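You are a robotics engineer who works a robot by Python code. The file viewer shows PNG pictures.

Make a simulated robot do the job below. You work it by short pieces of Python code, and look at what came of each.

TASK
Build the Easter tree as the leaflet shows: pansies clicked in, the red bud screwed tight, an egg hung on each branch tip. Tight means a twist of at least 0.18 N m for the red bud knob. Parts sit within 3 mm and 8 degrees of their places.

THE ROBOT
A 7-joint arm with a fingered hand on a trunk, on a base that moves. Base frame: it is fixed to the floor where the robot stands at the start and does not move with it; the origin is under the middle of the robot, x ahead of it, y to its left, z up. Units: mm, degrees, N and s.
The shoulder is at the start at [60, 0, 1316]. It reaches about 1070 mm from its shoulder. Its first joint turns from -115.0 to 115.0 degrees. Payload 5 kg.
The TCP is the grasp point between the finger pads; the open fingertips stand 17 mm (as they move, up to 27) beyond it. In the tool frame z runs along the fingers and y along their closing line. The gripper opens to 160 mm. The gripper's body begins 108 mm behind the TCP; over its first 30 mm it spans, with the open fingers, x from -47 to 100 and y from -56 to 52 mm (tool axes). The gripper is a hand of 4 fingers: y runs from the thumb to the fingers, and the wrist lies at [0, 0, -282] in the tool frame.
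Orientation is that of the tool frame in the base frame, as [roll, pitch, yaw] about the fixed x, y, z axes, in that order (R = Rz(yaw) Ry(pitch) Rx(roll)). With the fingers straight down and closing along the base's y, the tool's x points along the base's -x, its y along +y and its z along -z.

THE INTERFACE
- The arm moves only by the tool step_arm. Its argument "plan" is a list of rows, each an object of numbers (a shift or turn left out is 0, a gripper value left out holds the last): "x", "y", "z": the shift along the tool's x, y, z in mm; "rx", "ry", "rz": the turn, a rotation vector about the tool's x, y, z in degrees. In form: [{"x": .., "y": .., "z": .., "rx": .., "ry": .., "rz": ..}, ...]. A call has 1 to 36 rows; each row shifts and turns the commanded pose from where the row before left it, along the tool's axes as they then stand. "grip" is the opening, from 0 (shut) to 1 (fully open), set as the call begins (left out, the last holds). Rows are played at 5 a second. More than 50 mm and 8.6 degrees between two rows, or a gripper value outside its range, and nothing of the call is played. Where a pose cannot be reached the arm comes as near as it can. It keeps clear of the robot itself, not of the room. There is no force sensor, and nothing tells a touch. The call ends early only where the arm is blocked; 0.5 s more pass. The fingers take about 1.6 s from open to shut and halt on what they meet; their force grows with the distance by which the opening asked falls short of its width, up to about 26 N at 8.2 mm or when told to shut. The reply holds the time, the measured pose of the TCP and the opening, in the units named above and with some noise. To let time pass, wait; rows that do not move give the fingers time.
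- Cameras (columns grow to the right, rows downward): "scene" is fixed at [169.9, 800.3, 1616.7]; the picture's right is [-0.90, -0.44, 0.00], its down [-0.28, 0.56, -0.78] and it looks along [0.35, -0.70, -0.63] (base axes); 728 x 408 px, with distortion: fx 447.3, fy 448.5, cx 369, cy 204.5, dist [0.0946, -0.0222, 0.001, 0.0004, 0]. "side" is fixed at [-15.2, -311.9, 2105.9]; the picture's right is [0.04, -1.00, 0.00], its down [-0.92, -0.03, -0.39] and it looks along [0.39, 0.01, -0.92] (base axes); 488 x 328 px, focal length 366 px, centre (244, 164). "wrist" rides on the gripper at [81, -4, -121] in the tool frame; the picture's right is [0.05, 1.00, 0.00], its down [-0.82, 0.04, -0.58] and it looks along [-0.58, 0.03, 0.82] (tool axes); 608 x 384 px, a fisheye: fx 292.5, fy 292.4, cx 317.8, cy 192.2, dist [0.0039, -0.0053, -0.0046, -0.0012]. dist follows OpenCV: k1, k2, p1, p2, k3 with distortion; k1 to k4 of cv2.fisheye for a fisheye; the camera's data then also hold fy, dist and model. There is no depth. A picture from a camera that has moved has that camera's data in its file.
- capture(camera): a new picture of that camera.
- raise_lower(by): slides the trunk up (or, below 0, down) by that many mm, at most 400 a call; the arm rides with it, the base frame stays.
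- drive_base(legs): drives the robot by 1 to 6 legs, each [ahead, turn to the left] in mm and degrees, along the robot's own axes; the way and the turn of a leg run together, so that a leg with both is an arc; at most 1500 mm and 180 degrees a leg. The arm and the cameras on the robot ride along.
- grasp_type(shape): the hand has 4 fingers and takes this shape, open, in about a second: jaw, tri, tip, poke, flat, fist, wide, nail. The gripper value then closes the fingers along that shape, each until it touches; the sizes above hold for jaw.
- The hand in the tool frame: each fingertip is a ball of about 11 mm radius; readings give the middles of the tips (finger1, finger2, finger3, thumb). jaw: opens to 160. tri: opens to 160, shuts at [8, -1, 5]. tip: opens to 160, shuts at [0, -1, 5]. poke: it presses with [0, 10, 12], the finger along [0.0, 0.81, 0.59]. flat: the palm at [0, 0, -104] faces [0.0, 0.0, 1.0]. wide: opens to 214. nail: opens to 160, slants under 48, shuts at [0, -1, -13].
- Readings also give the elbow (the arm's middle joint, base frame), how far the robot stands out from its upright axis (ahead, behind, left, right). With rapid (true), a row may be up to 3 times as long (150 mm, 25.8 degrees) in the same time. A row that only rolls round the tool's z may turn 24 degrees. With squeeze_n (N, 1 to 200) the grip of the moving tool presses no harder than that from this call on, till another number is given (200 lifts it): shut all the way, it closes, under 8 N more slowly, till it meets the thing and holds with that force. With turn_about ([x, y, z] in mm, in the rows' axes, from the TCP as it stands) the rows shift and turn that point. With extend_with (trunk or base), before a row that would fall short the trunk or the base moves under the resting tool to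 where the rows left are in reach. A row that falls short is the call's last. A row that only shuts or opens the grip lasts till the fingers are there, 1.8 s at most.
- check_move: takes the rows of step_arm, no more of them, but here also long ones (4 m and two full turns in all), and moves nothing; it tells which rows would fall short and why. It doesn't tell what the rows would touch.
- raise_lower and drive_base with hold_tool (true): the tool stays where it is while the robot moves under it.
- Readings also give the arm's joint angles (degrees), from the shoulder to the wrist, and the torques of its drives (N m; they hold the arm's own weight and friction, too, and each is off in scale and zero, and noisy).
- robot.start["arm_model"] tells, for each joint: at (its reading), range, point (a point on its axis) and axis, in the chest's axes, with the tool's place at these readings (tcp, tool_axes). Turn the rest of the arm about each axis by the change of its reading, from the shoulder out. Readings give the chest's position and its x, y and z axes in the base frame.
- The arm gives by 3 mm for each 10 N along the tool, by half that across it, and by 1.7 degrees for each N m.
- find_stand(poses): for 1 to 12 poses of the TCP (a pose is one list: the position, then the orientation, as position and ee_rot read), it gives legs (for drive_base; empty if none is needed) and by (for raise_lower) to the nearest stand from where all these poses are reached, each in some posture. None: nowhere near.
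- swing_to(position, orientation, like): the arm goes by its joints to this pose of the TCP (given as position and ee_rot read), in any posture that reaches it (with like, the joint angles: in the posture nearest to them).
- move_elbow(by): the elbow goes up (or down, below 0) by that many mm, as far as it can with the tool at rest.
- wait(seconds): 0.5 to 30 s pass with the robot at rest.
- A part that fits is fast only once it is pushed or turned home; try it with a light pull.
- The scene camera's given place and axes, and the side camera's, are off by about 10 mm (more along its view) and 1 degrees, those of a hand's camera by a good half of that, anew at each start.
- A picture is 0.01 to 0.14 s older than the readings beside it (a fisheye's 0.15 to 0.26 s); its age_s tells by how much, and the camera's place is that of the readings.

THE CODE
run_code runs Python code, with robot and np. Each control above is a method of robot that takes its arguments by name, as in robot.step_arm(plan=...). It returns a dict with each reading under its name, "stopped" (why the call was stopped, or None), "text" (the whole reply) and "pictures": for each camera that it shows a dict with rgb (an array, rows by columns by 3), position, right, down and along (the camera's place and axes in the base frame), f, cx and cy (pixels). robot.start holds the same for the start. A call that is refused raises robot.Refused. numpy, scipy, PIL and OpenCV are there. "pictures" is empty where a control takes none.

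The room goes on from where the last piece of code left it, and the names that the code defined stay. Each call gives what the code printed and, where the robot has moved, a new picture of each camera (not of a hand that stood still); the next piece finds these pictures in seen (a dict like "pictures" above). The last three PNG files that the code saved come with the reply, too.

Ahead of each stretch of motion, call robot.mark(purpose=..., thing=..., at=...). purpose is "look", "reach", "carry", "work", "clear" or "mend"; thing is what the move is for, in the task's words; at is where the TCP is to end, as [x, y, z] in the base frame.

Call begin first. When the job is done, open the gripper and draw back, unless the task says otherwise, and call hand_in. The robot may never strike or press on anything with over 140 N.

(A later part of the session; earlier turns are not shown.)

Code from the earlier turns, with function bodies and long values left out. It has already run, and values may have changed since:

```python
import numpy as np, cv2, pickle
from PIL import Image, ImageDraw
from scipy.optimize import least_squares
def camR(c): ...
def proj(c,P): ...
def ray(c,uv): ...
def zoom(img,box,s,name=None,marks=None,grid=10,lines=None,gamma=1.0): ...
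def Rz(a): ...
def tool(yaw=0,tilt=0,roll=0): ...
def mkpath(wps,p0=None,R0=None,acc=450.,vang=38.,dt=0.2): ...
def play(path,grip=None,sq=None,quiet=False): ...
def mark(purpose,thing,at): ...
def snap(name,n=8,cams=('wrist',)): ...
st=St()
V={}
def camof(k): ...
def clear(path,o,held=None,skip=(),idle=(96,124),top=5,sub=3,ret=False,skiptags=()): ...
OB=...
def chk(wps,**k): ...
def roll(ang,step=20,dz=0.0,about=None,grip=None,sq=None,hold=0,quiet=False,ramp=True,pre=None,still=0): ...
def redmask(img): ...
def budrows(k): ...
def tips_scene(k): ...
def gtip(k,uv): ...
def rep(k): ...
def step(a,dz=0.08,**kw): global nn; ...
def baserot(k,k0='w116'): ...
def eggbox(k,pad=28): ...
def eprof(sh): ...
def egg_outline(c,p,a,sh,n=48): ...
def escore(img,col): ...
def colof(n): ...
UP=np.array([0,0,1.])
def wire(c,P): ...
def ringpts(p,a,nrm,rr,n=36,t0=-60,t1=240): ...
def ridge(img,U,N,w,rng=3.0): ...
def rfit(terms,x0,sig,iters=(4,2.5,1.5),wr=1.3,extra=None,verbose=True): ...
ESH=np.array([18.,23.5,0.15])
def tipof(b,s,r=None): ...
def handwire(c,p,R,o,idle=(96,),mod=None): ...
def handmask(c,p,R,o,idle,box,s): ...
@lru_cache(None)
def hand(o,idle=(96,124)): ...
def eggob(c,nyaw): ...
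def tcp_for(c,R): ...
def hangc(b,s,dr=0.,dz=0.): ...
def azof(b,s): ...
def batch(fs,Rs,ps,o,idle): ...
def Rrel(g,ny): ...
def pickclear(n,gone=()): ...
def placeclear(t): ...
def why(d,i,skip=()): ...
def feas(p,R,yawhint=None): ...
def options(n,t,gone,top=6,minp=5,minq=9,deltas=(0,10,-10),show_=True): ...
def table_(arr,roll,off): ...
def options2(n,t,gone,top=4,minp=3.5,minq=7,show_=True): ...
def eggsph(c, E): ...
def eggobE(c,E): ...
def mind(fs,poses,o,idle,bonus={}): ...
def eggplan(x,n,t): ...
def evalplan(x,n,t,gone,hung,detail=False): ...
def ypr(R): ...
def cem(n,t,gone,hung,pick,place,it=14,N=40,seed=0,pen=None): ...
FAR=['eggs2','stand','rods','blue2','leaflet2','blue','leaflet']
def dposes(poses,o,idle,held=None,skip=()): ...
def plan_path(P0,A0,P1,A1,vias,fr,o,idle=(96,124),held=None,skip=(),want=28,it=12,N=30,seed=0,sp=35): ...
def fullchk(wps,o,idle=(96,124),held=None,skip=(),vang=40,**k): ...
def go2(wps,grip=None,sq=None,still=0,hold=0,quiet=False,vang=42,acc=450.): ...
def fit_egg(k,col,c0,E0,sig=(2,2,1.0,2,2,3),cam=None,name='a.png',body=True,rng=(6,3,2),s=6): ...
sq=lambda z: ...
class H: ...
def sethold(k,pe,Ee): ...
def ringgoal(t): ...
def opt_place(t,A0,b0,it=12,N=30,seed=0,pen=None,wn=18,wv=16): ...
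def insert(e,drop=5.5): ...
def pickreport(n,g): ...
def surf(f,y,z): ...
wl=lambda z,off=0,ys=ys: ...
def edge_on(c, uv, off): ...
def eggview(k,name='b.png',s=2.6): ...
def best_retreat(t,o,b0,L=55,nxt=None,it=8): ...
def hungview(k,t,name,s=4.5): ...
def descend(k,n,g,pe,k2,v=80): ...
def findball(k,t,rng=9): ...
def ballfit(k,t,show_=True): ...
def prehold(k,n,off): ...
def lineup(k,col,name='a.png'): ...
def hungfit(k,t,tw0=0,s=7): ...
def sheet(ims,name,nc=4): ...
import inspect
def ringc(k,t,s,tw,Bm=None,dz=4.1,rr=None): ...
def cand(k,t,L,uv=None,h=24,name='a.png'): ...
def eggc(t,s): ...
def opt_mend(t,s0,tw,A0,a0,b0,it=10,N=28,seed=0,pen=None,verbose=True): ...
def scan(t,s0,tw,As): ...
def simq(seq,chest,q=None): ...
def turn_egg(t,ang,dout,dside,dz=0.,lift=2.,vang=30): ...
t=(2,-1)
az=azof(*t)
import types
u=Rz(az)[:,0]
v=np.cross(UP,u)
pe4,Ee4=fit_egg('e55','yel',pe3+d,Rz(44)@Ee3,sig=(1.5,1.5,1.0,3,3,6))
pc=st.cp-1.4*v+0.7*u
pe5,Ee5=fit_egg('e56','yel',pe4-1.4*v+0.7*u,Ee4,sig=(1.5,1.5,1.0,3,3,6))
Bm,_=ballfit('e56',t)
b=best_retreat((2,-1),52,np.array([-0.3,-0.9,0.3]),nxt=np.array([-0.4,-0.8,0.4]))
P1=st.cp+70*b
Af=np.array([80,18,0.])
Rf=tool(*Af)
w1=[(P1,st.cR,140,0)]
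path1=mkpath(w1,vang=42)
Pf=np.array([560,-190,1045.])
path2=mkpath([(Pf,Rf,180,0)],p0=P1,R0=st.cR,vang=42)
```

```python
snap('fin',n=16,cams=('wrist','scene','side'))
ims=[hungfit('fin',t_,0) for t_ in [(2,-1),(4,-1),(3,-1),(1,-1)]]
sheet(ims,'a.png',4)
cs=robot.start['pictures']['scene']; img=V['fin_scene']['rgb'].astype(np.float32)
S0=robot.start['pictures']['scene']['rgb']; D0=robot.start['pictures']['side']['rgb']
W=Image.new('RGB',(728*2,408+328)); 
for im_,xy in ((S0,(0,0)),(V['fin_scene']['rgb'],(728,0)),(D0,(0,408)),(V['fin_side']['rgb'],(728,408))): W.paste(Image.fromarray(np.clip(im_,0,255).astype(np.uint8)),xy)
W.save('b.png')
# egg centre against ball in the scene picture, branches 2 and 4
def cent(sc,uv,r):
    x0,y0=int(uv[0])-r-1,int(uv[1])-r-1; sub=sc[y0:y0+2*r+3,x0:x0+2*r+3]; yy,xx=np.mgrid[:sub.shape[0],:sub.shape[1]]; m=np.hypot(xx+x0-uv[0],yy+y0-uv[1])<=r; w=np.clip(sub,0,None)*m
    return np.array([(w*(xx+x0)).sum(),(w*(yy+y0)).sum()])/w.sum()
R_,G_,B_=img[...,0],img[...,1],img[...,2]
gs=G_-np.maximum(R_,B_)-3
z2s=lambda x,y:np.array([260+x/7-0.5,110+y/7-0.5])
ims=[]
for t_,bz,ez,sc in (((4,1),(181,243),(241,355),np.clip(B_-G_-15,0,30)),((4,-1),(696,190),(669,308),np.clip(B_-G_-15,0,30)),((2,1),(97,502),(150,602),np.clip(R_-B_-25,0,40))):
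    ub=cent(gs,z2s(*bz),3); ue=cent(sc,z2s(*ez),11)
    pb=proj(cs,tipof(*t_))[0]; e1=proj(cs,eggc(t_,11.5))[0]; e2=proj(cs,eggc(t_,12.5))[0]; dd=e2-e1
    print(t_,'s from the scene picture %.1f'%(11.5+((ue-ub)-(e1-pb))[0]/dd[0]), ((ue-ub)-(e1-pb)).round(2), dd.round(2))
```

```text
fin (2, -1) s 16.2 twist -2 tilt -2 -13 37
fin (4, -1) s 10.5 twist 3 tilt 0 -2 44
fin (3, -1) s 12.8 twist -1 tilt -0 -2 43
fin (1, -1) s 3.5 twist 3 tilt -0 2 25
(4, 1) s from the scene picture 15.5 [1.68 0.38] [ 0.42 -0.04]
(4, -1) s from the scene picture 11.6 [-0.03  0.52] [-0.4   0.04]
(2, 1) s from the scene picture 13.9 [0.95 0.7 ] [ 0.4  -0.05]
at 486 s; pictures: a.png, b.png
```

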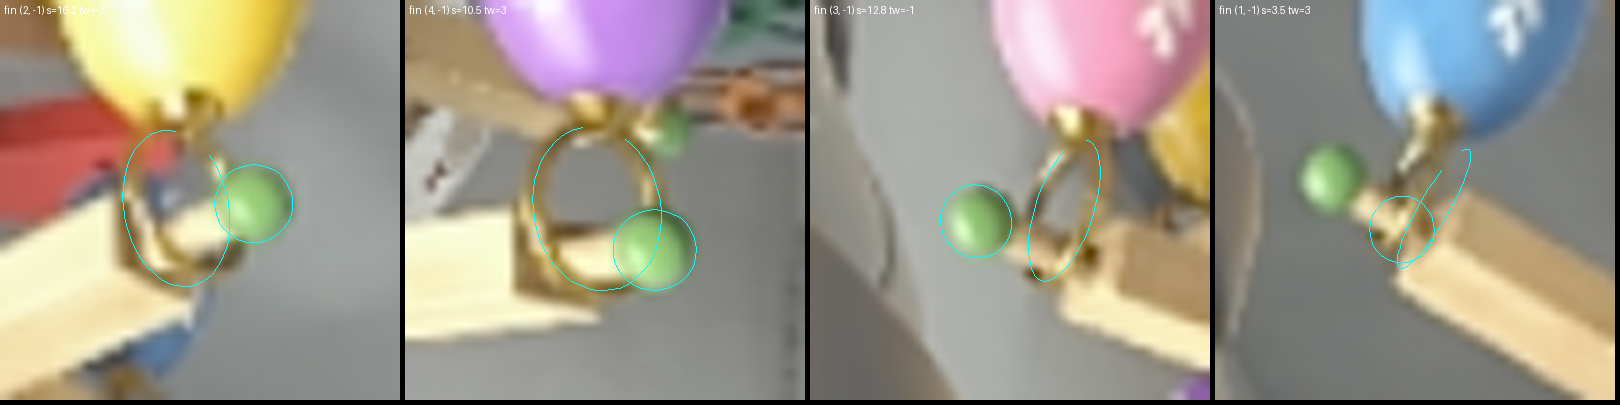

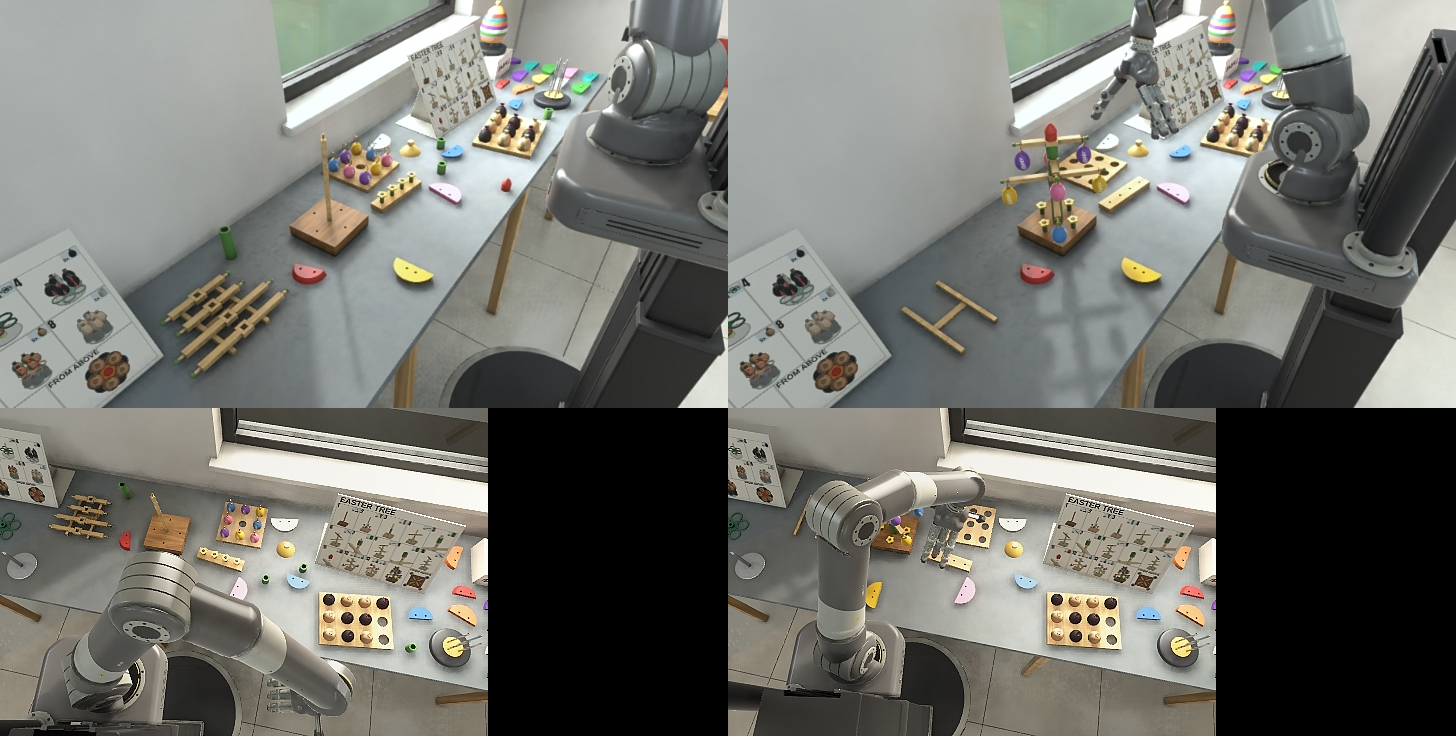

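```python
c=camof('fin')
for t_ in [(1,-1),(2,-1),(3,-1),(4,-1),(4,1),(1,1)]: print(t_,proj(c,tipof(*t_))[0].round(1))
L=[]
for t_ in [(1,-1),(1,1),(2,-1),(2,1),(3,-1),(3,1),(4,-1),(4,1)]:
    L.append(wire(c,egg_outline(c,tipof(*t_),UP,[5.,5.,0.],36)[0])); L.append(wire(c,egg_outline(c,eggc(t_,11.5),UP,ESH)[0]))
zoom(V['fin']['rgb'],(170,120,360,380),5,'c.png',grid=20,lines=L,gamma=0.85)
cand('fin',(2,-1),[(None,None),(11,0),(12.5,0),(12.5,10)],h=18,name='a.png')
cand('fin',(1,-1),[(None,None),(11.5,3),(13,3),(13,10)],uv=(185.0,172.6),h=18,name='b.png')
```

```text
(1, -1) [184.9 171.9]
(2, -1) [335.6 216.1]
(3, -1) [190.7 263.4]
(4, -1) [305.5 319.6]
(4, 1) [214.7 330.2]
(1, 1) [323.4 252.7]
ball [335.6 217.1] [0.1 0.9 0.6] dist 288
ball [185.  172.6] [0.1 0.8 0.4] dist 347
at 486 s; pictures: c.png, a.png, b.png
```

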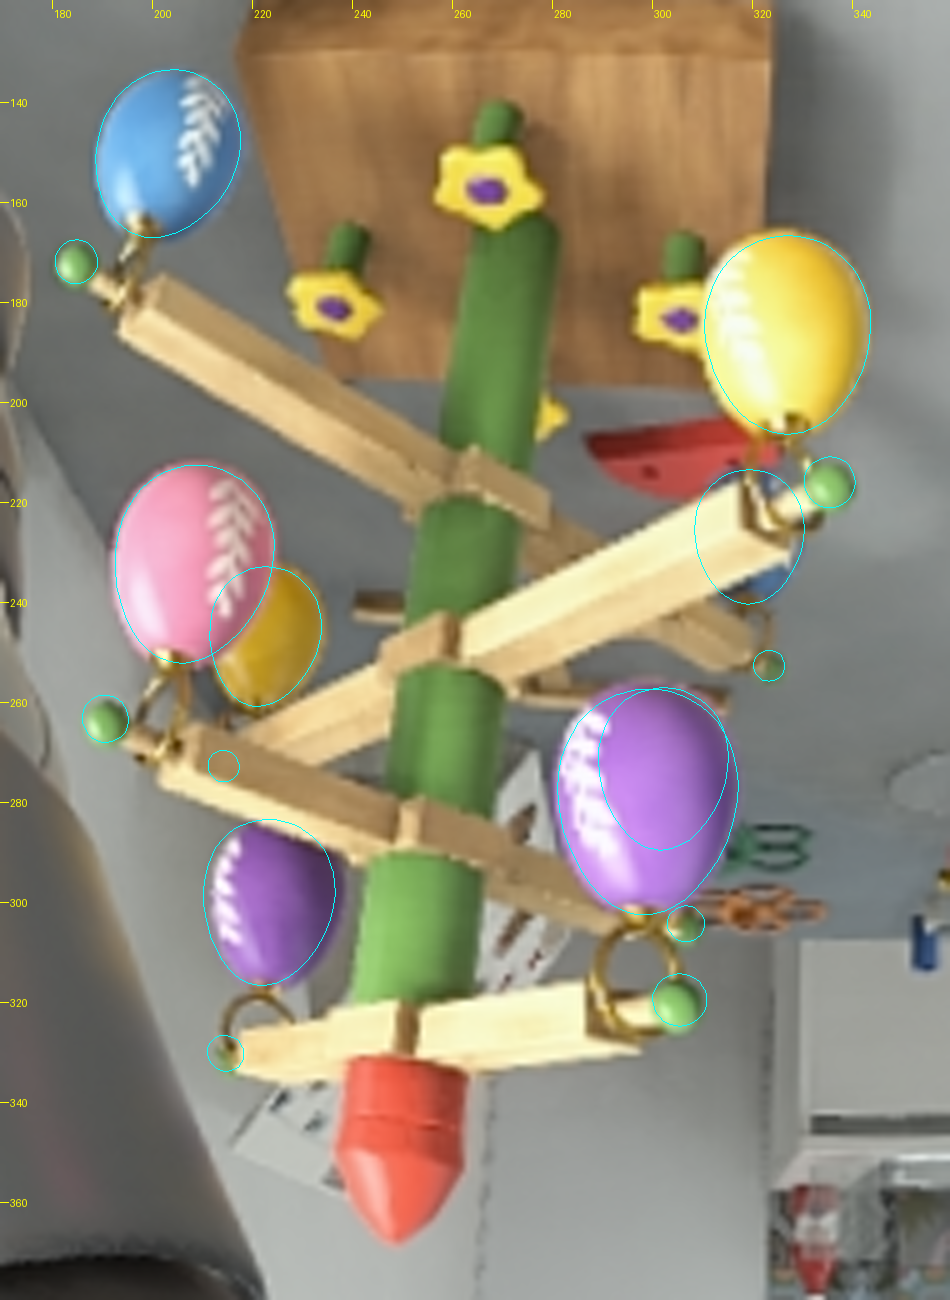

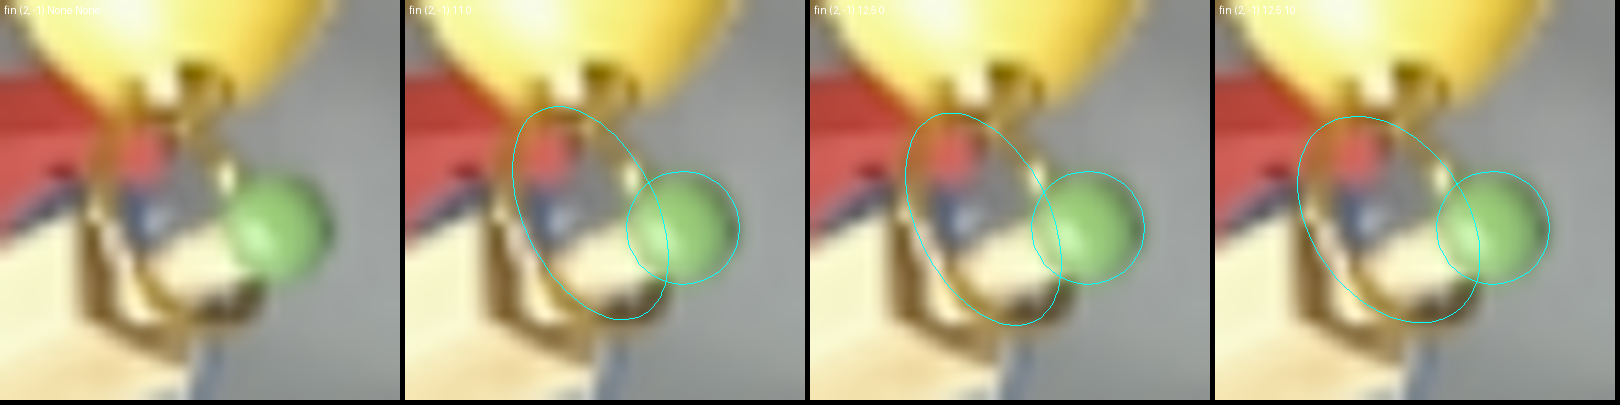

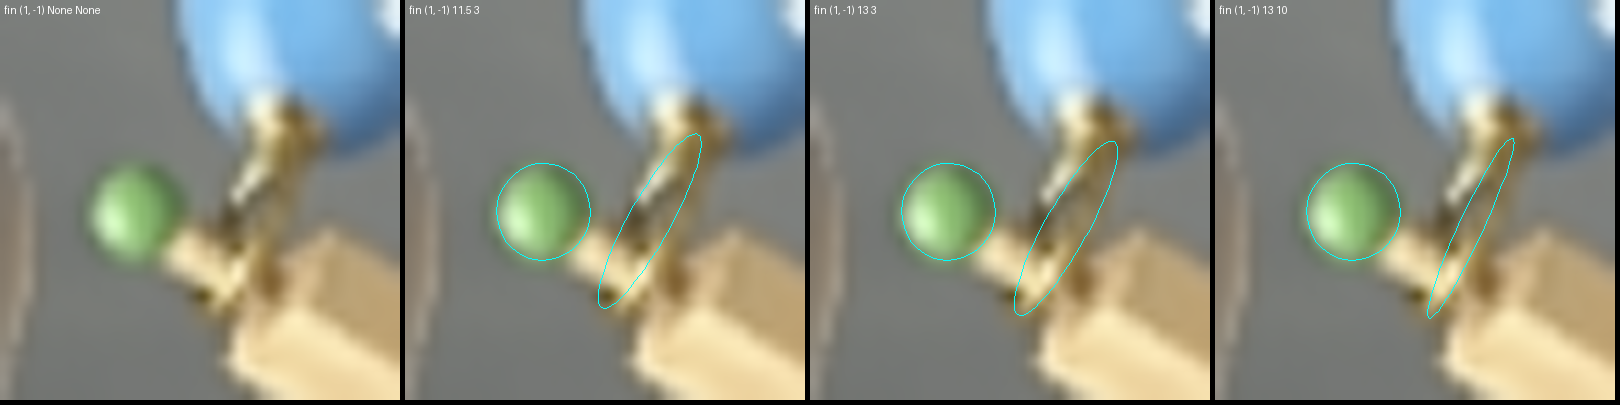

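```python
print([k for k in V if not k.startswith('e')][:80])
im=Image.fromarray(np.clip(V['w2']['rgb'],0,255).astype(np.uint8)); im.resize((608*2,384*2),Image.LANCZOS).save('a.png')
print(V['w2']['cp'],ypr(V['w2']['cR']))
```

```text
['w0', 'w1', 'w1_scene', 'w1_side', 'w2', 'w2_scene', 'w2_side', 'w3', 'w3_scene', 'w3_side', 'w4', 'w5', 'w6', 'w7', 'w7_scene', 'w8', 'w8_scene', 'w9', 'w9_scene', 'w10', 'w10_scene', 'w11', 'w11_scene', 'w11_side', 'w12', 'w12_scene', 'w12_side', 'w13', 'w13_scene', 'w14', 'w14_scene', 'w15', 'w15_scene', 'w16', 'w16_scene', 'w17', 'w17_scene', 'w18', 'w19', 'w20', 'w20_scene', 'w21', 'w21_scene', 'w22', 'w22_scene', 'w23', 'w23_scene', 'w24', 'w24_scene', 'w25', 'w25_scene', 'w26', 'w27', 'w28', 'w28_scene', 'w29', 'w29_scene', 'w30', 'w30_scene', 'w31', 'w31_scene', 'w32', 'w32_scene', 'w33', 'w34', 'w35', 'w35_scene', 'w36', 'w36_scene', 'w37', 'w38', 'w38_scene', 'w39', 'w39_scene', 'w40', 'w41', 'w41_scene', 'w42', 'w43', 'w44']
[ 492.74893015 -742.47021851  983.00084068] [344.  31.   0.]
at 486 s; pictures: a.png
```

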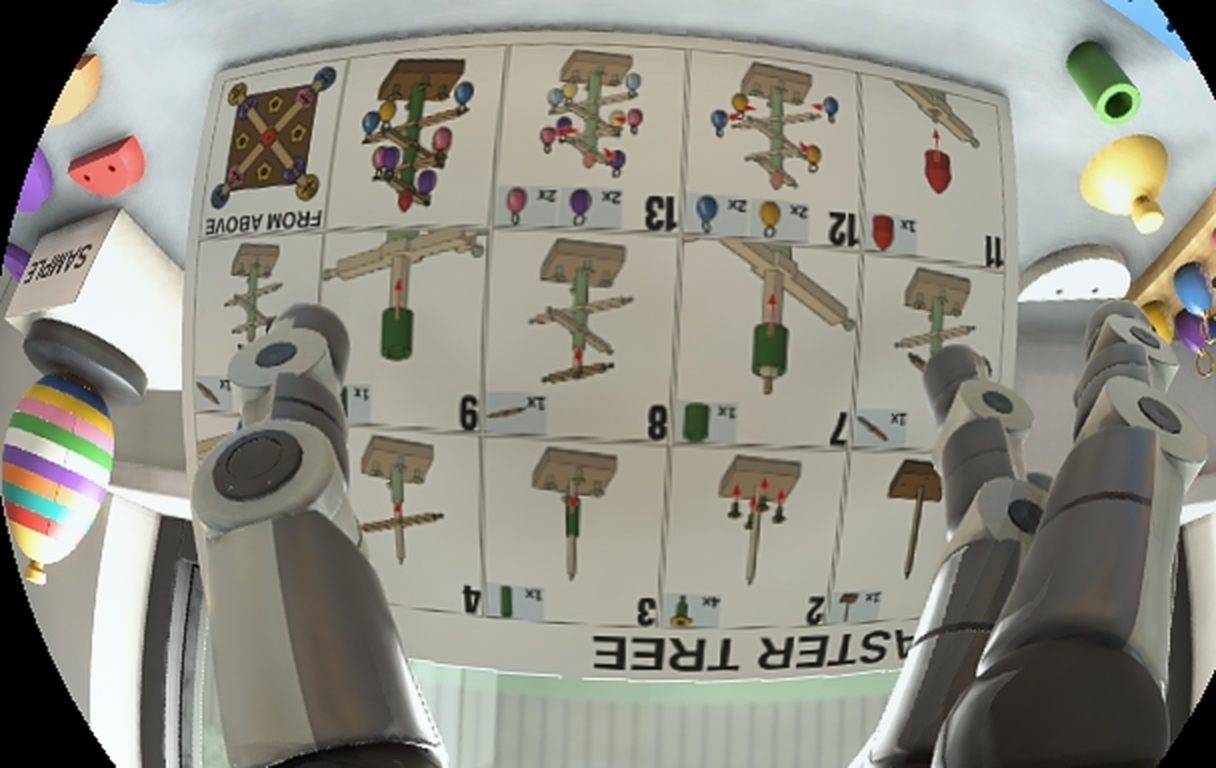

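```python
c=camof('w2'); img=V['w2']['rgb'].astype(np.float32)
zoom(img,(90,10,270,130),7,'a.png',grid=10)
zoom(img,(400,20,520,140),7,'b.png',grid=10)
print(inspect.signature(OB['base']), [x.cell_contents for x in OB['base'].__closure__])
```

```text
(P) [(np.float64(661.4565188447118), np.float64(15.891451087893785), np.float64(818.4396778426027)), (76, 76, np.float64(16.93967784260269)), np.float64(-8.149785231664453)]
at 486 s; pictures: a.png, b.png
```

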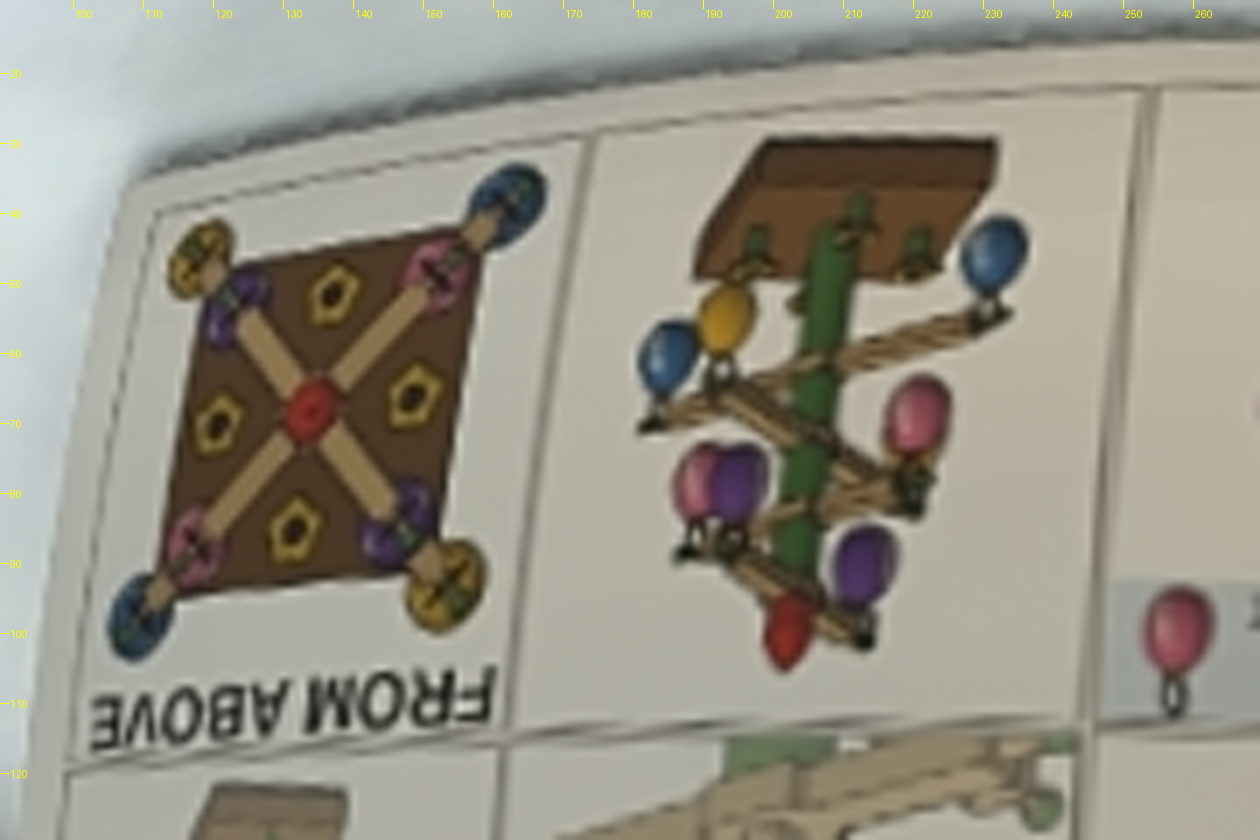

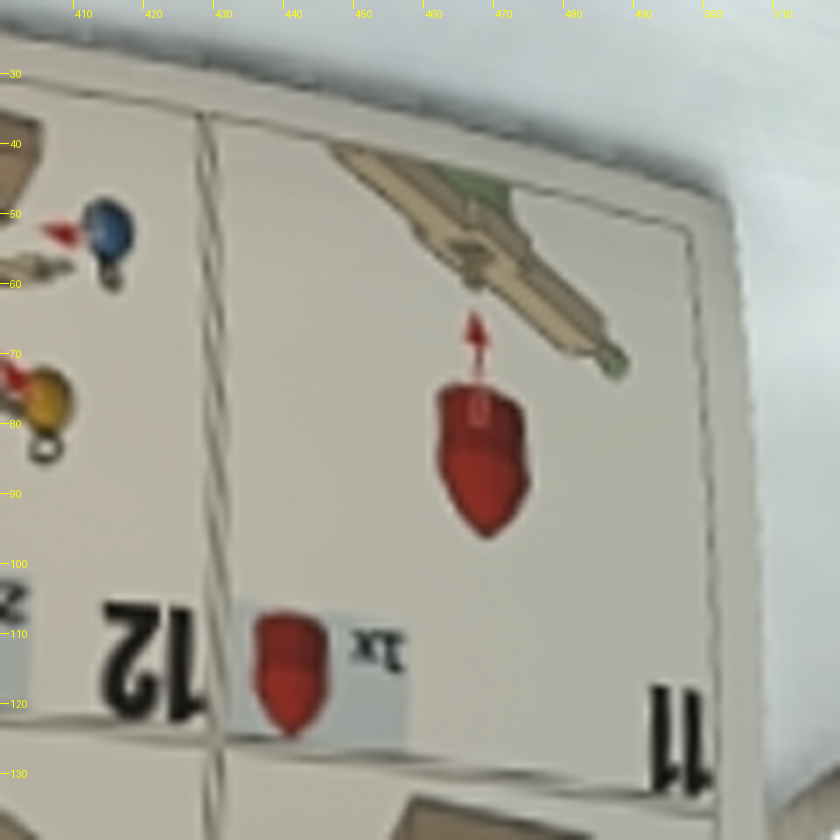

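```python
def cl(f,dep=0):
    out=[]
    for x in (f.__closure__ or []):
        v_=x.cell_contents
        if callable(v_): out.append(cl(v_,dep+1))
        elif isinstance(v_,(tuple,list)) and len(v_) and callable(v_[0]): out.append([cl(g_,dep+1) for g_ in v_])
        else: out.append(np.round(np.array(v_,float),1).tolist())
    return out
for k in ('panhE','panhN','panhW','panhS','br1','br4'):
    try: print(k,cl(OB[k]))
    except Exception as e: print(k,e)
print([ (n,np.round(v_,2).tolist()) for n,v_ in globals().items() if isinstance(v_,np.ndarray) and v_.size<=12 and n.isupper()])
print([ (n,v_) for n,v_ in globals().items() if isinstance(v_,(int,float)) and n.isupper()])
```

```text
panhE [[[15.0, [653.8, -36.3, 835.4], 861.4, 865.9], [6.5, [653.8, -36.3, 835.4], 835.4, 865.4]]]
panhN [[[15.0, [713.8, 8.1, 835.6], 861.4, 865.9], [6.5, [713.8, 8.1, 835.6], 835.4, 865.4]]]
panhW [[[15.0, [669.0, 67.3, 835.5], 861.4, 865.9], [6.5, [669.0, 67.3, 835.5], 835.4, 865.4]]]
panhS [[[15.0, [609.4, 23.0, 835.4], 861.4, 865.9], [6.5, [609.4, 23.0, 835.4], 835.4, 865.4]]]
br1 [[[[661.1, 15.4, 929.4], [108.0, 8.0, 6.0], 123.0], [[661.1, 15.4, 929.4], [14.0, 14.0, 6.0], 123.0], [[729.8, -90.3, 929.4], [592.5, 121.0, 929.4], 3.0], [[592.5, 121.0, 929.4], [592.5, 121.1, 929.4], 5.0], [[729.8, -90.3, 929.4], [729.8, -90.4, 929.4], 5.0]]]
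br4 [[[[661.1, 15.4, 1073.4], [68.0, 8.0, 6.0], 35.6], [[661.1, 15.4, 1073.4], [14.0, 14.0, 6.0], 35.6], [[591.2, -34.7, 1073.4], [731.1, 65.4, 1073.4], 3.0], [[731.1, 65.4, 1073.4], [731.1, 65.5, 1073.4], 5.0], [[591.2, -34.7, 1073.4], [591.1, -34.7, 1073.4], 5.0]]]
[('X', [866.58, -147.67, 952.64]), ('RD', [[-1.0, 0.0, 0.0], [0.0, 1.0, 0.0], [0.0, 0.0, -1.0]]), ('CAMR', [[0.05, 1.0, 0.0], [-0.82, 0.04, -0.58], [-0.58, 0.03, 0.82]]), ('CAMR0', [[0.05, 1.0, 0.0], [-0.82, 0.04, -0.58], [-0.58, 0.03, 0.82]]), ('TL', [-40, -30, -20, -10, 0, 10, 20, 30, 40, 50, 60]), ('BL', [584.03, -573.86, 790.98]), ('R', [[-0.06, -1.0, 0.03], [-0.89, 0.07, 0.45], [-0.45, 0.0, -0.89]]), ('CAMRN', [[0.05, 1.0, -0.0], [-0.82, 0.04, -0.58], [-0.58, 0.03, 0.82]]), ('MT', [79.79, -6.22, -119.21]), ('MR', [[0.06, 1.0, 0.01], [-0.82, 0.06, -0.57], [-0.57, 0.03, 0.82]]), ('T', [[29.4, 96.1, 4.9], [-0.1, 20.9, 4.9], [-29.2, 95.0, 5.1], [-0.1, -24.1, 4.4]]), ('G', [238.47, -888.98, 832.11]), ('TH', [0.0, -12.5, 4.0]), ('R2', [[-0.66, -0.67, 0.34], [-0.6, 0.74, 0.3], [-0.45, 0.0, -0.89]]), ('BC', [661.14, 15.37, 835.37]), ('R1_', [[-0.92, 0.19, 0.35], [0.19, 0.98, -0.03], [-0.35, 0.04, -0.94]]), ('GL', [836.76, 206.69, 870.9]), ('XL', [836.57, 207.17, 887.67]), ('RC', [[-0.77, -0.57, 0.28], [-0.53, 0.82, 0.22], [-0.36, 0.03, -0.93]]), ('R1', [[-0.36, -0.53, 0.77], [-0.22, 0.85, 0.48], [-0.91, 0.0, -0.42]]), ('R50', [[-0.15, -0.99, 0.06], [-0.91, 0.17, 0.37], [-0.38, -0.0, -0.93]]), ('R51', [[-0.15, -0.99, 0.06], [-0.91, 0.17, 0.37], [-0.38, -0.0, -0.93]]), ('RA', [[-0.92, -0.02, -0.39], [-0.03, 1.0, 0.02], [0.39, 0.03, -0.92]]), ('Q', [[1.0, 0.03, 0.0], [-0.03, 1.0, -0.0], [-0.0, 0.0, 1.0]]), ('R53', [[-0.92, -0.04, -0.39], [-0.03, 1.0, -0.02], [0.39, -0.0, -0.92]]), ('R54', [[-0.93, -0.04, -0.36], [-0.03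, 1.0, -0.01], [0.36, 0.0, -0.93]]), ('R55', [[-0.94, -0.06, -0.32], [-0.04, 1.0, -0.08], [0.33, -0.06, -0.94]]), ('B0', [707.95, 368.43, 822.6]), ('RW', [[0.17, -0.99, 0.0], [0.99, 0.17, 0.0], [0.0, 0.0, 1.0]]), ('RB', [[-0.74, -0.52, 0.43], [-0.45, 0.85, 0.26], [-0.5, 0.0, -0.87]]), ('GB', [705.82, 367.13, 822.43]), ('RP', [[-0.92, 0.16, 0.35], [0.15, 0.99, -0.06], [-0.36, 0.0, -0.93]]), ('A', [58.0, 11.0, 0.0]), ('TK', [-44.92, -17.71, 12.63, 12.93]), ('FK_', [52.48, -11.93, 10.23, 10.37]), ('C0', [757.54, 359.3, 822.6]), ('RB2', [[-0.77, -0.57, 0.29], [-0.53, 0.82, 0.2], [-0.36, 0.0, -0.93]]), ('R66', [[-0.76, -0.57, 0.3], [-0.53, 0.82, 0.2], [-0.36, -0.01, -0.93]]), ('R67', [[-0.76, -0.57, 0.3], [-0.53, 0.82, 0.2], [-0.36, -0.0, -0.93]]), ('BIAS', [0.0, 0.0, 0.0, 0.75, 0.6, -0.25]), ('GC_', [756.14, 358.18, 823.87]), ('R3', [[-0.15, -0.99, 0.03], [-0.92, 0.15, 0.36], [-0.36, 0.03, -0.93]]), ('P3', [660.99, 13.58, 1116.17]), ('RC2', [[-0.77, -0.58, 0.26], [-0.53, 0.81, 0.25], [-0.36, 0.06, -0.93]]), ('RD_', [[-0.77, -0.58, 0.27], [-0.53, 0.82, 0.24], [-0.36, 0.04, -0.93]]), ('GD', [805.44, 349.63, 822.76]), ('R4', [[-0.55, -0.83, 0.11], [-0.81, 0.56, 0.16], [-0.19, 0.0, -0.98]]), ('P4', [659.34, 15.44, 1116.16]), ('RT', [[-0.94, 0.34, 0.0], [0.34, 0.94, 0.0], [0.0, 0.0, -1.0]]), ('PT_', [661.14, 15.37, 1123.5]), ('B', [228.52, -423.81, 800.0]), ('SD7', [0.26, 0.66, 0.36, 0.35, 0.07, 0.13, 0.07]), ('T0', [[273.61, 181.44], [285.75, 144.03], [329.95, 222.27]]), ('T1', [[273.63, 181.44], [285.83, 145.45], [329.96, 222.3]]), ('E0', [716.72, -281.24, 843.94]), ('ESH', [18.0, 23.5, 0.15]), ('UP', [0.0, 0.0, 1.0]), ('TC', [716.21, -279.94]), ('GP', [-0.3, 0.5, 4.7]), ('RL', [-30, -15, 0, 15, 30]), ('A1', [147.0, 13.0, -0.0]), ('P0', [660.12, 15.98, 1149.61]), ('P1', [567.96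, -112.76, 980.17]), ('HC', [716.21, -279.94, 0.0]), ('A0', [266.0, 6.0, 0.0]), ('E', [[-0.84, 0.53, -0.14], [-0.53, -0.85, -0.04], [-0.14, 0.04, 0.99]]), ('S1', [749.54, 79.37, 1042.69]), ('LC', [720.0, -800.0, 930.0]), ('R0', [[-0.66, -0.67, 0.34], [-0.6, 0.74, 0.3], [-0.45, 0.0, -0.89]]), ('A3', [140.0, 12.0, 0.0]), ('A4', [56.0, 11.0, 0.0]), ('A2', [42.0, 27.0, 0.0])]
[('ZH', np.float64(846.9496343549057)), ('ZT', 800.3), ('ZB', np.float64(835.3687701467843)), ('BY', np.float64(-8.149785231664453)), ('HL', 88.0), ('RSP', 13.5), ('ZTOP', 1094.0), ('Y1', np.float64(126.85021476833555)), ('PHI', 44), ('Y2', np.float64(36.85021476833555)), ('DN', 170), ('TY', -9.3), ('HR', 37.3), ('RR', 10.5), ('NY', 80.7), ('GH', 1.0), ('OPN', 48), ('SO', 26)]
at 486 s; pictures: none, as the robot has not moved
```

```python
c=camof('w2'); img=V['w2']['rgb'].astype(np.float64); CR=camR(c)
def nrm(uv):
    d=np.array([ray(c,np.array(u_,float)) for u_ in uv]); z=ray(c,np.array([134.,68.])); x=np.cross(c['down'],z); x/=np.linalg.norm(x); y=np.cross(z,x)
    return np.c_[d@x/(d@z),d@y/(d@z)]*292
zz=lambda x,y:[90+x/7-0.5,10+y/7-0.5]
q2=np.sqrt(.5); r1=115; r2=75
src=np.array([[0,0],[r1*q2,-r1*q2],[-r1*q2,r1*q2],[r1*q2,r1*q2],[-r1*q2,-r1*q2],[0,-52.5],[0,52.5],[52.5,0],[-52.5,0]])
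dst=nrm([zz(312,411),zz(508,206),zz(140,617),zz(446,586),zz(201,259),zz(333,295),zz(295,529),zz(414,397),zz(217,424)])
Hm,_=cv2.findHomography(dst,src)
x0,x1,y0,y1=101,172,29,107; SS=3
yy,xx=np.mgrid[y0*SS:y1*SS,x0*SS:x1*SS]; Ug=np.c_[(xx.ravel()+.5)/SS-.5,(yy.ravel()+.5)/SS-.5]
# interpolate the normalised coordinates from a coarse grid
from scipy.interpolate import RectBivariateSpline as RBS
from scipy.ndimage import gaussian_filter
gx=np.linspace(x0-2,x1+2,12); gy=np.linspace(y0-2,y1+2,12); Gd=nrm([(a_,b_) for b_ in gy for a_ in gx]).reshape(12,12,2)
Ng=np.c_[RBS(gy,gx,Gd[...,0]).ev(Ug[:,1],Ug[:,0]),RBS(gy,gx,Gd[...,1]).ev(Ug[:,1],Ug[:,0])]
W0=np.c_[Ng,np.ones(len(Ng))]@Hm.T; W0=W0[:,:2]/W0[:,2:]
Iobs=img[y0:y1,x0:x1]; sh=(y1-y0,x1-x0)
Wc=W0.reshape(sh[0],SS,sh[1],SS,2).mean((1,3)); mask=(np.abs(Wc).max(2)<104)
def layers(x):
    a=x[:8]; w=1+1e-4*(a[6]*W0[:,0]+a[7]*W0[:,1])
    X_=((1+a[0]/100)*W0[:,0]+a[1]/100*W0[:,1]+a[4])/w; Y_=(a[2]/100*W0[:,0]+(1+a[3]/100)*W0[:,1]+a[5])/w
    s1,s2,hb,re,ow,bl,rp,L1,L2=x[8:17]; A_=(X_-Y_)*q2; B_=(X_+Y_)*q2
    box_=lambda p,q,hp,hq:np.maximum(np.abs(p)-hp,np.abs(q)-hq)
    disc=lambda p,q,r0,r:np.hypot(np.abs(p)-r0,q)-r
    Ls=[('base',box_(X_,Y_,hb,hb)),('pan',np.minimum(disc(X_,Y_,52.5,rp),disc(Y_,X_,52.5,rp))),('panc',np.minimum(disc(X_,Y_,52.5,4.5),disc(Y_,X_,52.5,4.5)))]
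    for nm,p,q,L,s_ in (('blue',A_,B_,126,s1),('yel',B_,A_,126,s1),('pink',A_,B_,86,s2),('purp',B_,A_,86,s2)):
        Ls+=[(nm,disc(p,q,L-s_,re)),('wood',np.minimum(box_(p,q,L-18,8),box_(p,q,L,3))),('ring',box_(np.abs(p)-(L-s_),q,1.2,12)),('ball',disc(p,q,L+(L1 if L>100 else L2),5))]
    Ls+=[('bud',np.hypot(X_,Y_)-15)]
    names=['paper','line']+sorted(set(n for n,_ in Ls)); Wt=np.zeros((len(X_),len(names))); Wt[:,0]=1
    for n,d in Ls:
        ao=np.clip(.5-(d-ow/2)/1.5,0,1); ai=np.clip(.5-(d+ow/2)/1.5,0,1); Wt*=(1-ao)[:,None]; Wt[:,1]+=ao-ai; Wt[:,names.index(n)]+=ai
    Wt=gaussian_filter(Wt.reshape(sh[0]*SS,sh[1]*SS,-1),(bl*SS,bl*SS,0)).reshape(sh[0],SS,sh[1],SS,-1).mean((1,3))
    return Wt,names
def render(x):
    Wt,names=layers(x); Am=np.c_[Wt[mask],Wt[mask][:,0:1]*Wc[mask]/100]; Af=np.concatenate([Wt,Wt[...,0:1]*Wc/100],2)
    pri=np.zeros((1,Am.shape[1])); pri[0,1]=3; C_=np.linalg.lstsq(np.r_[Am,pri],np.r_[Iobs[mask],3*np.array([[25.,22,18]])],rcond=None)[0]; return Af@C_
xs=np.r_[np.zeros(8),11,11,75,18,1.2,0.55,13,0,0]; sg=np.r_[np.full(4,5.),3,3,3,3,5,5,3,1.5,1,0.3,2,0.3,0.3]
f_=lambda d:np.r_[((render(xs+d*sg)-Iobs)[mask]).ravel()/9,d]
sol=least_squares(f_,np.zeros(len(xs)),diff_step=None,loss='soft_l1',max_nfev=25); xf=xs+sol.x*sg
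sd=np.sqrt(np.diag(np.linalg.inv(sol.jac.T@sol.jac)))*sg
print('s long %.1f s short %.1f base half %.1f egg r %.1f'%tuple(xf[8:12]),'rest',xf[12:].round(2),'sd',sd[8:12].round(2),'rms',(render(xf)-Iobs)[mask].std().round(1))
Mo=np.clip(np.concatenate([Iobs,render(xf)*mask[...,None],128+3*(Iobs-render(xf))*mask[...,None]],1),0,255).astype(np.uint8); Image.fromarray(Mo).resize((Mo.shape[1]*7,Mo.shape[0]*7),Image.BICUBIC).save('a.png')
```

```text
s long 10.6 s short 10.8 base half 75.1 egg r 18.4 rest [ 1.25  0.3  13.95  0.21  0.5 ] sd [0.11 0.09 0.08 0.04] rms 7.5
at 486 s; pictures: a.png
```

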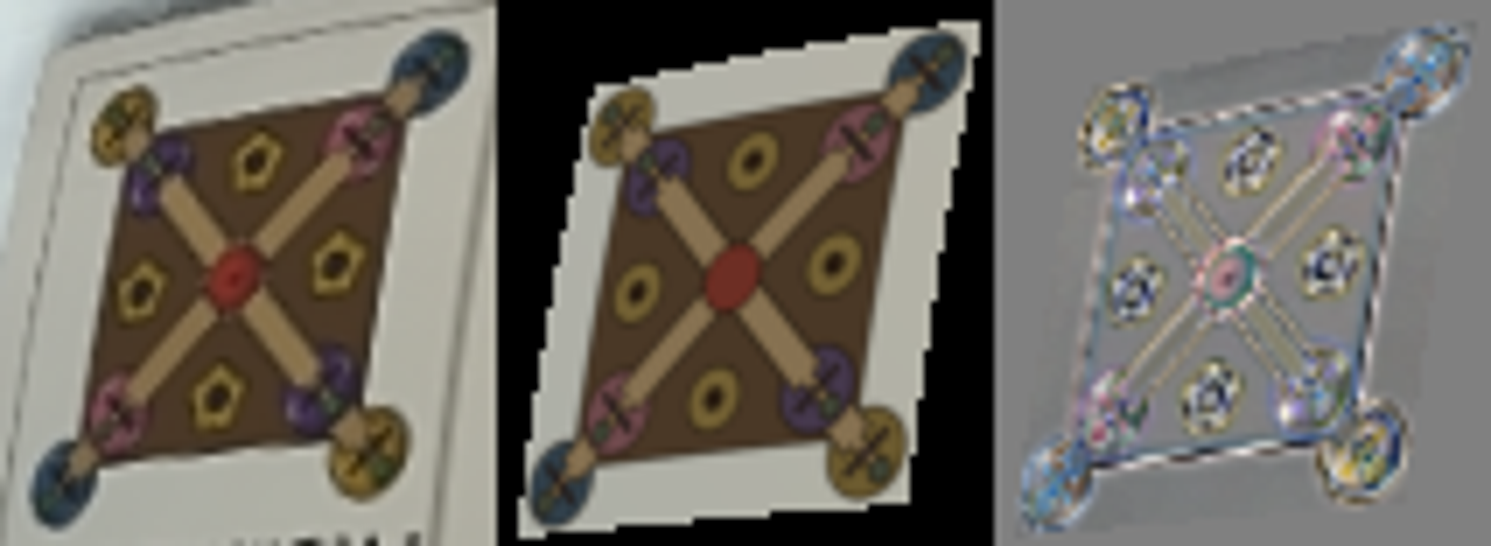

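```python
t=(4,1); az=azof(*t); u=Rz(az)[:,0]; v=np.cross(UP,u)
scan(t,13.9,0,[(h,tl,0) for h in (195,205,215) for tl in (5,10)])
A=np.array([205,8,0.]); R0=tool(*A); pg=tcp_for(eggc(t,13.9),R0); Pv=pg+34*u+[0,0,44]
OB['hung4+1']=eggob(eggc(t,13.9),az)
print(Pv,dposes([(Pv,R0)],52,(96,124)))
Ps,As=plan_path(st.cp,ypr(st.cR),Pv,A,[[660,-90,1135],[740,50,1145]],[0.45,0.9],70,want=34)
wps=[(Ps[i],tool(*As[i]),220,40 if i<len(Ps)-1 else 0) for i in range(1,len(Ps))]
path=mkpath(wps,vang=42); print(dposes(path,52,(96,124)).round(0)); print(dposes(path[:9],160,(124,)).round(0)); print(chk(wps,vang=42))
for r in simq([(Ps[i],As[i]) for i in range(4)]+[(pg,A)],np.array(st.chest)): print('   ',r)
```

```text
(195, 5, 0) [(-3.9, 'hung3-1', 'idle-30'), (-3.9, 'hung3-1', 'idle-30')] [[-10, 38, -6, 85, -17, 73, 58], [-10, 38, -6, 85, -17, 73, 58]]
(195, 10, 0) [(-1.5, 'hung3-1', 'idle-30'), (-1.5, 'hung3-1', 'idle-30')] [[-11, 41, -7, 79, -21, 82, 55], [-11, 42, -7, 79, -21, 82, 55]]
(205, 5, 0) [(10.0, 'hung3-1', 'idle-30'), (10.0, 'hung3-1', 'idle-30')] [[-11, 38, -7, 86, -17, 73, 49], [-11, 38, -7, 85, -17, 73, 49]]
(205, 10, 0) [(11.6, 'hung3-1', 'idle-30'), (11.6, 'hung3-1', 'idle-30')] [[-12, 41, -8, 80, -21, 81, 47], [-12, 41, -8, 79, -21, 82, 47]]
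(215, 5, 0) [(22.9, 'br4', 'td'), (25.8, 'hung3-1', 'idle-30')] [[-12, 37, -7, 86, -18, 72, 40], [-12, 38, -7, 86, -18, 72, 40]]
(215, 10, 0) [(23.4, 'br4', 'td'), (27.0, 'hung3-1', 'idle-30')] [[-13, 41, -9, 81, -22, 80, 38], [-13, 41, -9, 80, -22, 80, 38]]
[ 748.05988313   77.99121986 1080.38127814] [22.33286156]
T 3.3 L 386 [120. 104.  85.  64.  52.  53.  51.  46.  36.  43.  41.  33.]
[[560.0, -190.0, 1045.0], [701.0, -53.0, 1117.0], [737.0, 42.0, 1142.0], [748.0, 78.0, 1080.0]] [[80.0, 18.0, 0.0], [137.0, 13.0, 0.0], [181.0, 10.0, 0.0], [205.0, 8.0, 0.0]]
[124. 122. 115.  98.  85.  65.  54.  55.  48.  45.  42.  38.  39.  43.  41.  31.  26.  23.  22.]
[140. 138. 117.  86.  59.  45.  51.  64.  51.]
ok
    ([9, 35, 0, 79, -20, 93, 94], 0.0)
    ([1, 38, 8, 68, -35, 100, 64], 0.0)
    ([-1, 42, 12, 72, -37, 89, 53], 0.0)
    ([2, 40, 13, 82, -34, 79, 57], 0.0)
at 486 s; pictures: scene, wrist, side
```

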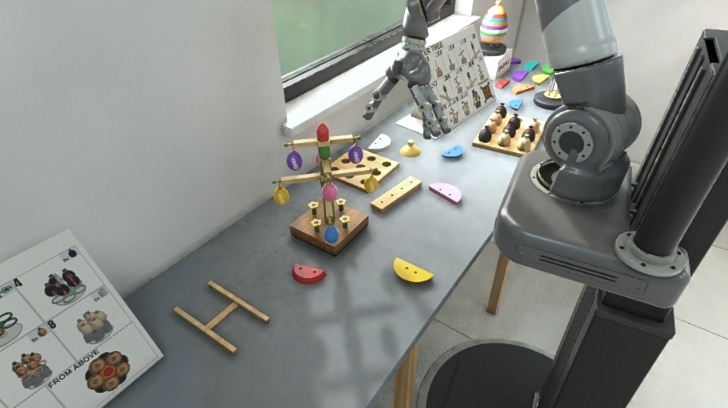

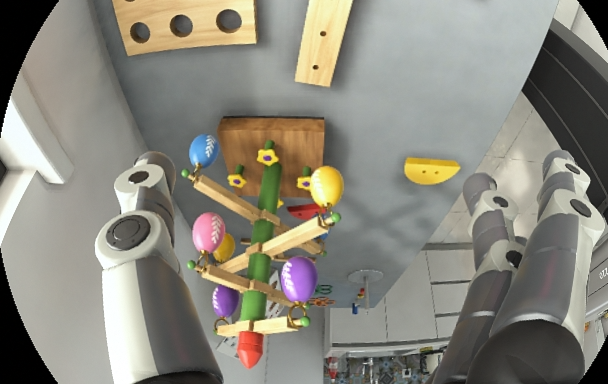

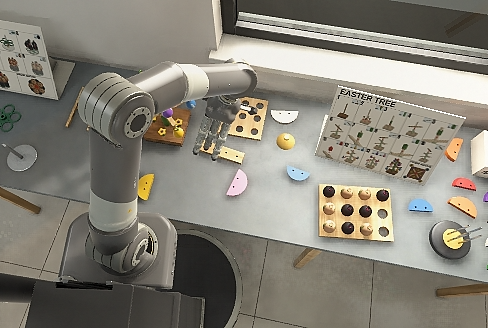

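```python
A=np.array([219,7,0.]); R0=tool(*A); pg=tcp_for(eggc(t,13.9),R0); Pv=pg+36*u+[0,0,46]
Ps,As=plan_path(st.cp,ypr(st.cR),Pv,A,[[700,-55,1122],[740,48,1145]],[0.45,0.82],70,want=34,sp=20)
wps=[(Ps[i],tool(*As[i]),210,40 if i<len(Ps)-1 else 0) for i in range(1,len(Ps))]
path=mkpath(wps,vang=42); dd=dposes(path,52,(96,124)); d2=dposes(path[:10],120,(124,)); print(dd.round(0),d2.round(0)); ck=chk(wps,vang=42); print(ck)
if ck=='ok' and dd[:-3].min()>30 and dd.min()>22 and d2.min()>35:
    mark('mend','purple egg hanging too far in on its peg',Pv)
    go2(wps,grip=52/160,hold=2)
    snap('e60')
    pe,Ee=fit_egg('e60','purp',eggc(t,13.5),Rz(az+2),sig=(2,2,1.0,2,2,5))
    print('twist',(np.degrees(np.arctan2(Ee[1,0],Ee[0,0]))-az+180)%360-180)
    Bm,_=ballfit('e60',t); print('egg from ball',(Rz(-az)@(pe-Bm)).round(1))
    sheet([hungfit('e60',t,2),hungfit('e60',(2,1),0)],'b.png',2)
```

```text
T 3.6 L 385 [121. 104.  87.  68.  59.  54.  46.  39.  37.  34.  42.  42.  34.]
[[560.0, -190.0, 1045.0], [700.0, -57.0, 1130.0], [729.0, 55.0, 1131.0], [749.0, 79.0, 1082.0]] [[80.0, 18.0, 0.0], [145.0, 13.0, 0.0], [196.0, 9.0, 0.0], [219.0, 7.0, 0.0]]
[124. 122. 118. 102.  90.  78.  66.  62.  53.  45.  39.  34.  33.  35.  34.  38.  39.  33.  27.  26.  27.] [132. 130. 126.  99.  75.  59.  52.  57.  53.  51.]
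ok
t 490.2 stopped None pos [749.0, 79.4, 1080.0] cmd [ 749.4   79.2 1082.4] dp [-0.4  0.2 -2.4] drot [ 0.08  0.06 -0.21]
  open 52.5 tip tips [[30.2, 124.8, -15.1], [0.1, 36.4, 5.5], [-29.9, 124.8, -14.8], [0.2, -39.1, 3.3]]
  q [-0.4, 40.8, 13.4, 73.9, -37.6, 86.5, 41.4] tau [2.1, -44.4, 4.59, -9.03, -0.07, 0.04, 0.14] elbow [412.0, 13.2, 1481.9] chest [69.0, 0.2, 1215.0]
Traceback (most recent call last):
  File "code311", line 9, in <module>
    pe,Ee=fit_egg('e60','purp',eggc(t,13.5),Rz(az+2),sig=(2,2,1.0,2,2,5))
          ~~~~~~~^^^^^^^^^^^^^^^^^^^^^^^^^^^^^^^^^^^^^^^^^^^^^^^^^^^^^^^^
  File "code210", line 5, in fit_egg
    c=camof(k) if cam is None else cam; img=V[k]['rgb'].astype(np.float32); S=escore(img,col); sig=np.array(sig,float)
      ~~~~~^^^
  File "code9", line 6, in wcam
    c={k:W0[k] for k in('f','fy','cx','cy','dist','model')}; M=cR@R.T
         ~~^^^
IndexError: only integers, slices (`:`), ellipsis (`...`), numpy.newaxis (`None`) and integer or boolean arrays are valid indices
at 490 s; pictures: scene, wrist, side
```

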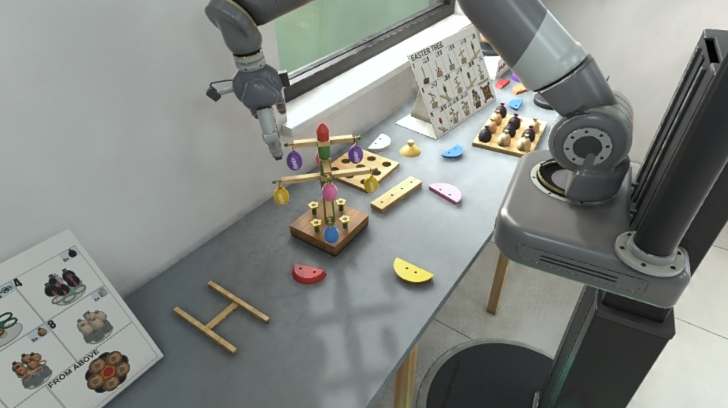

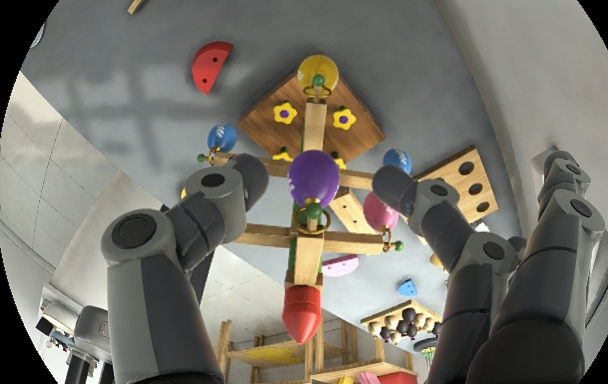

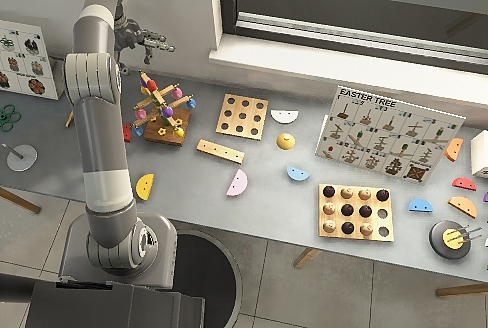

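```python
W0=robot.start['pictures']['wrist']
clob={'L','S0','D0','W','R_','G_','B_','cs','img','CR','Hm','dst','SS','mask','sh','nrm','render','layers','sg','sd','sol','xs','f_','cl','zz','r1','r2','q2','gx','gy','Gd','Ng','Ug','Iobs','Wc','Mo','cent','gs','scan','cand','res','row','key','f2','c0','c1','path','g','d','fs','zs','M1','M2','M3','A3','A4','A2','P1','R0','R1','R2','R4','Rm','Rf'}
import dis
def gl(co):
    s={i.argval for i in dis.get_instructions(co) if i.opname=='LOAD_GLOBAL'}
    for k_ in co.co_consts:
        if isinstance(k_,types.CodeType): s|=gl(k_)
    return s
seen_=set(); todo=['fit_egg','ballfit','hungfit','go2','play','snap','dposes','clear','best_retreat','chk','camof','mark','mind']
while todo:
    n=todo.pop()
    if n in seen_: continue
    seen_.add(n); f=globals().get(n); f=getattr(f,'__wrapped__',f)
    if isinstance(f,types.FunctionType) and f.__globals__ is globals():
        s=gl(f.__code__); todo+=list(s)
        if s&clob: print(n,s&clob)
pe,Ee=fit_egg('e60','purp',eggc(t,13.5),Rz(az+2),sig=(2,2,1.0,2,2,5))
print('twist',(np.degrees(np.arctan2(Ee[1,0],Ee[0,0]))-az+180)%360-180)
Bm,_=ballfit('e60',t); print('egg from ball',(Rz(-az)@(pe-Bm)).round(1))
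sheet([hungfit('e60',t,2),hungfit('e60',(2,1),0)],'b.png',2)
```

```text
egg fit d [-1.2  1.1  0.4 -0.  -0.4 -0.8] pts 49 46
twist 1.1978016110600151
ball at [313.5 210.7] fill 0.67
ball: px off [-3.  2.] shift [-1.9  0.5  0.5]
egg from ball [-12.5  -0.  -42.7]
e60 (4, 1) s 13.7 twist 1 tilt 0 -2 44
e60 (2, 1) s 11.3 twist 1 tilt 1 1 48
at 490 s; pictures: a.png, b.png
```

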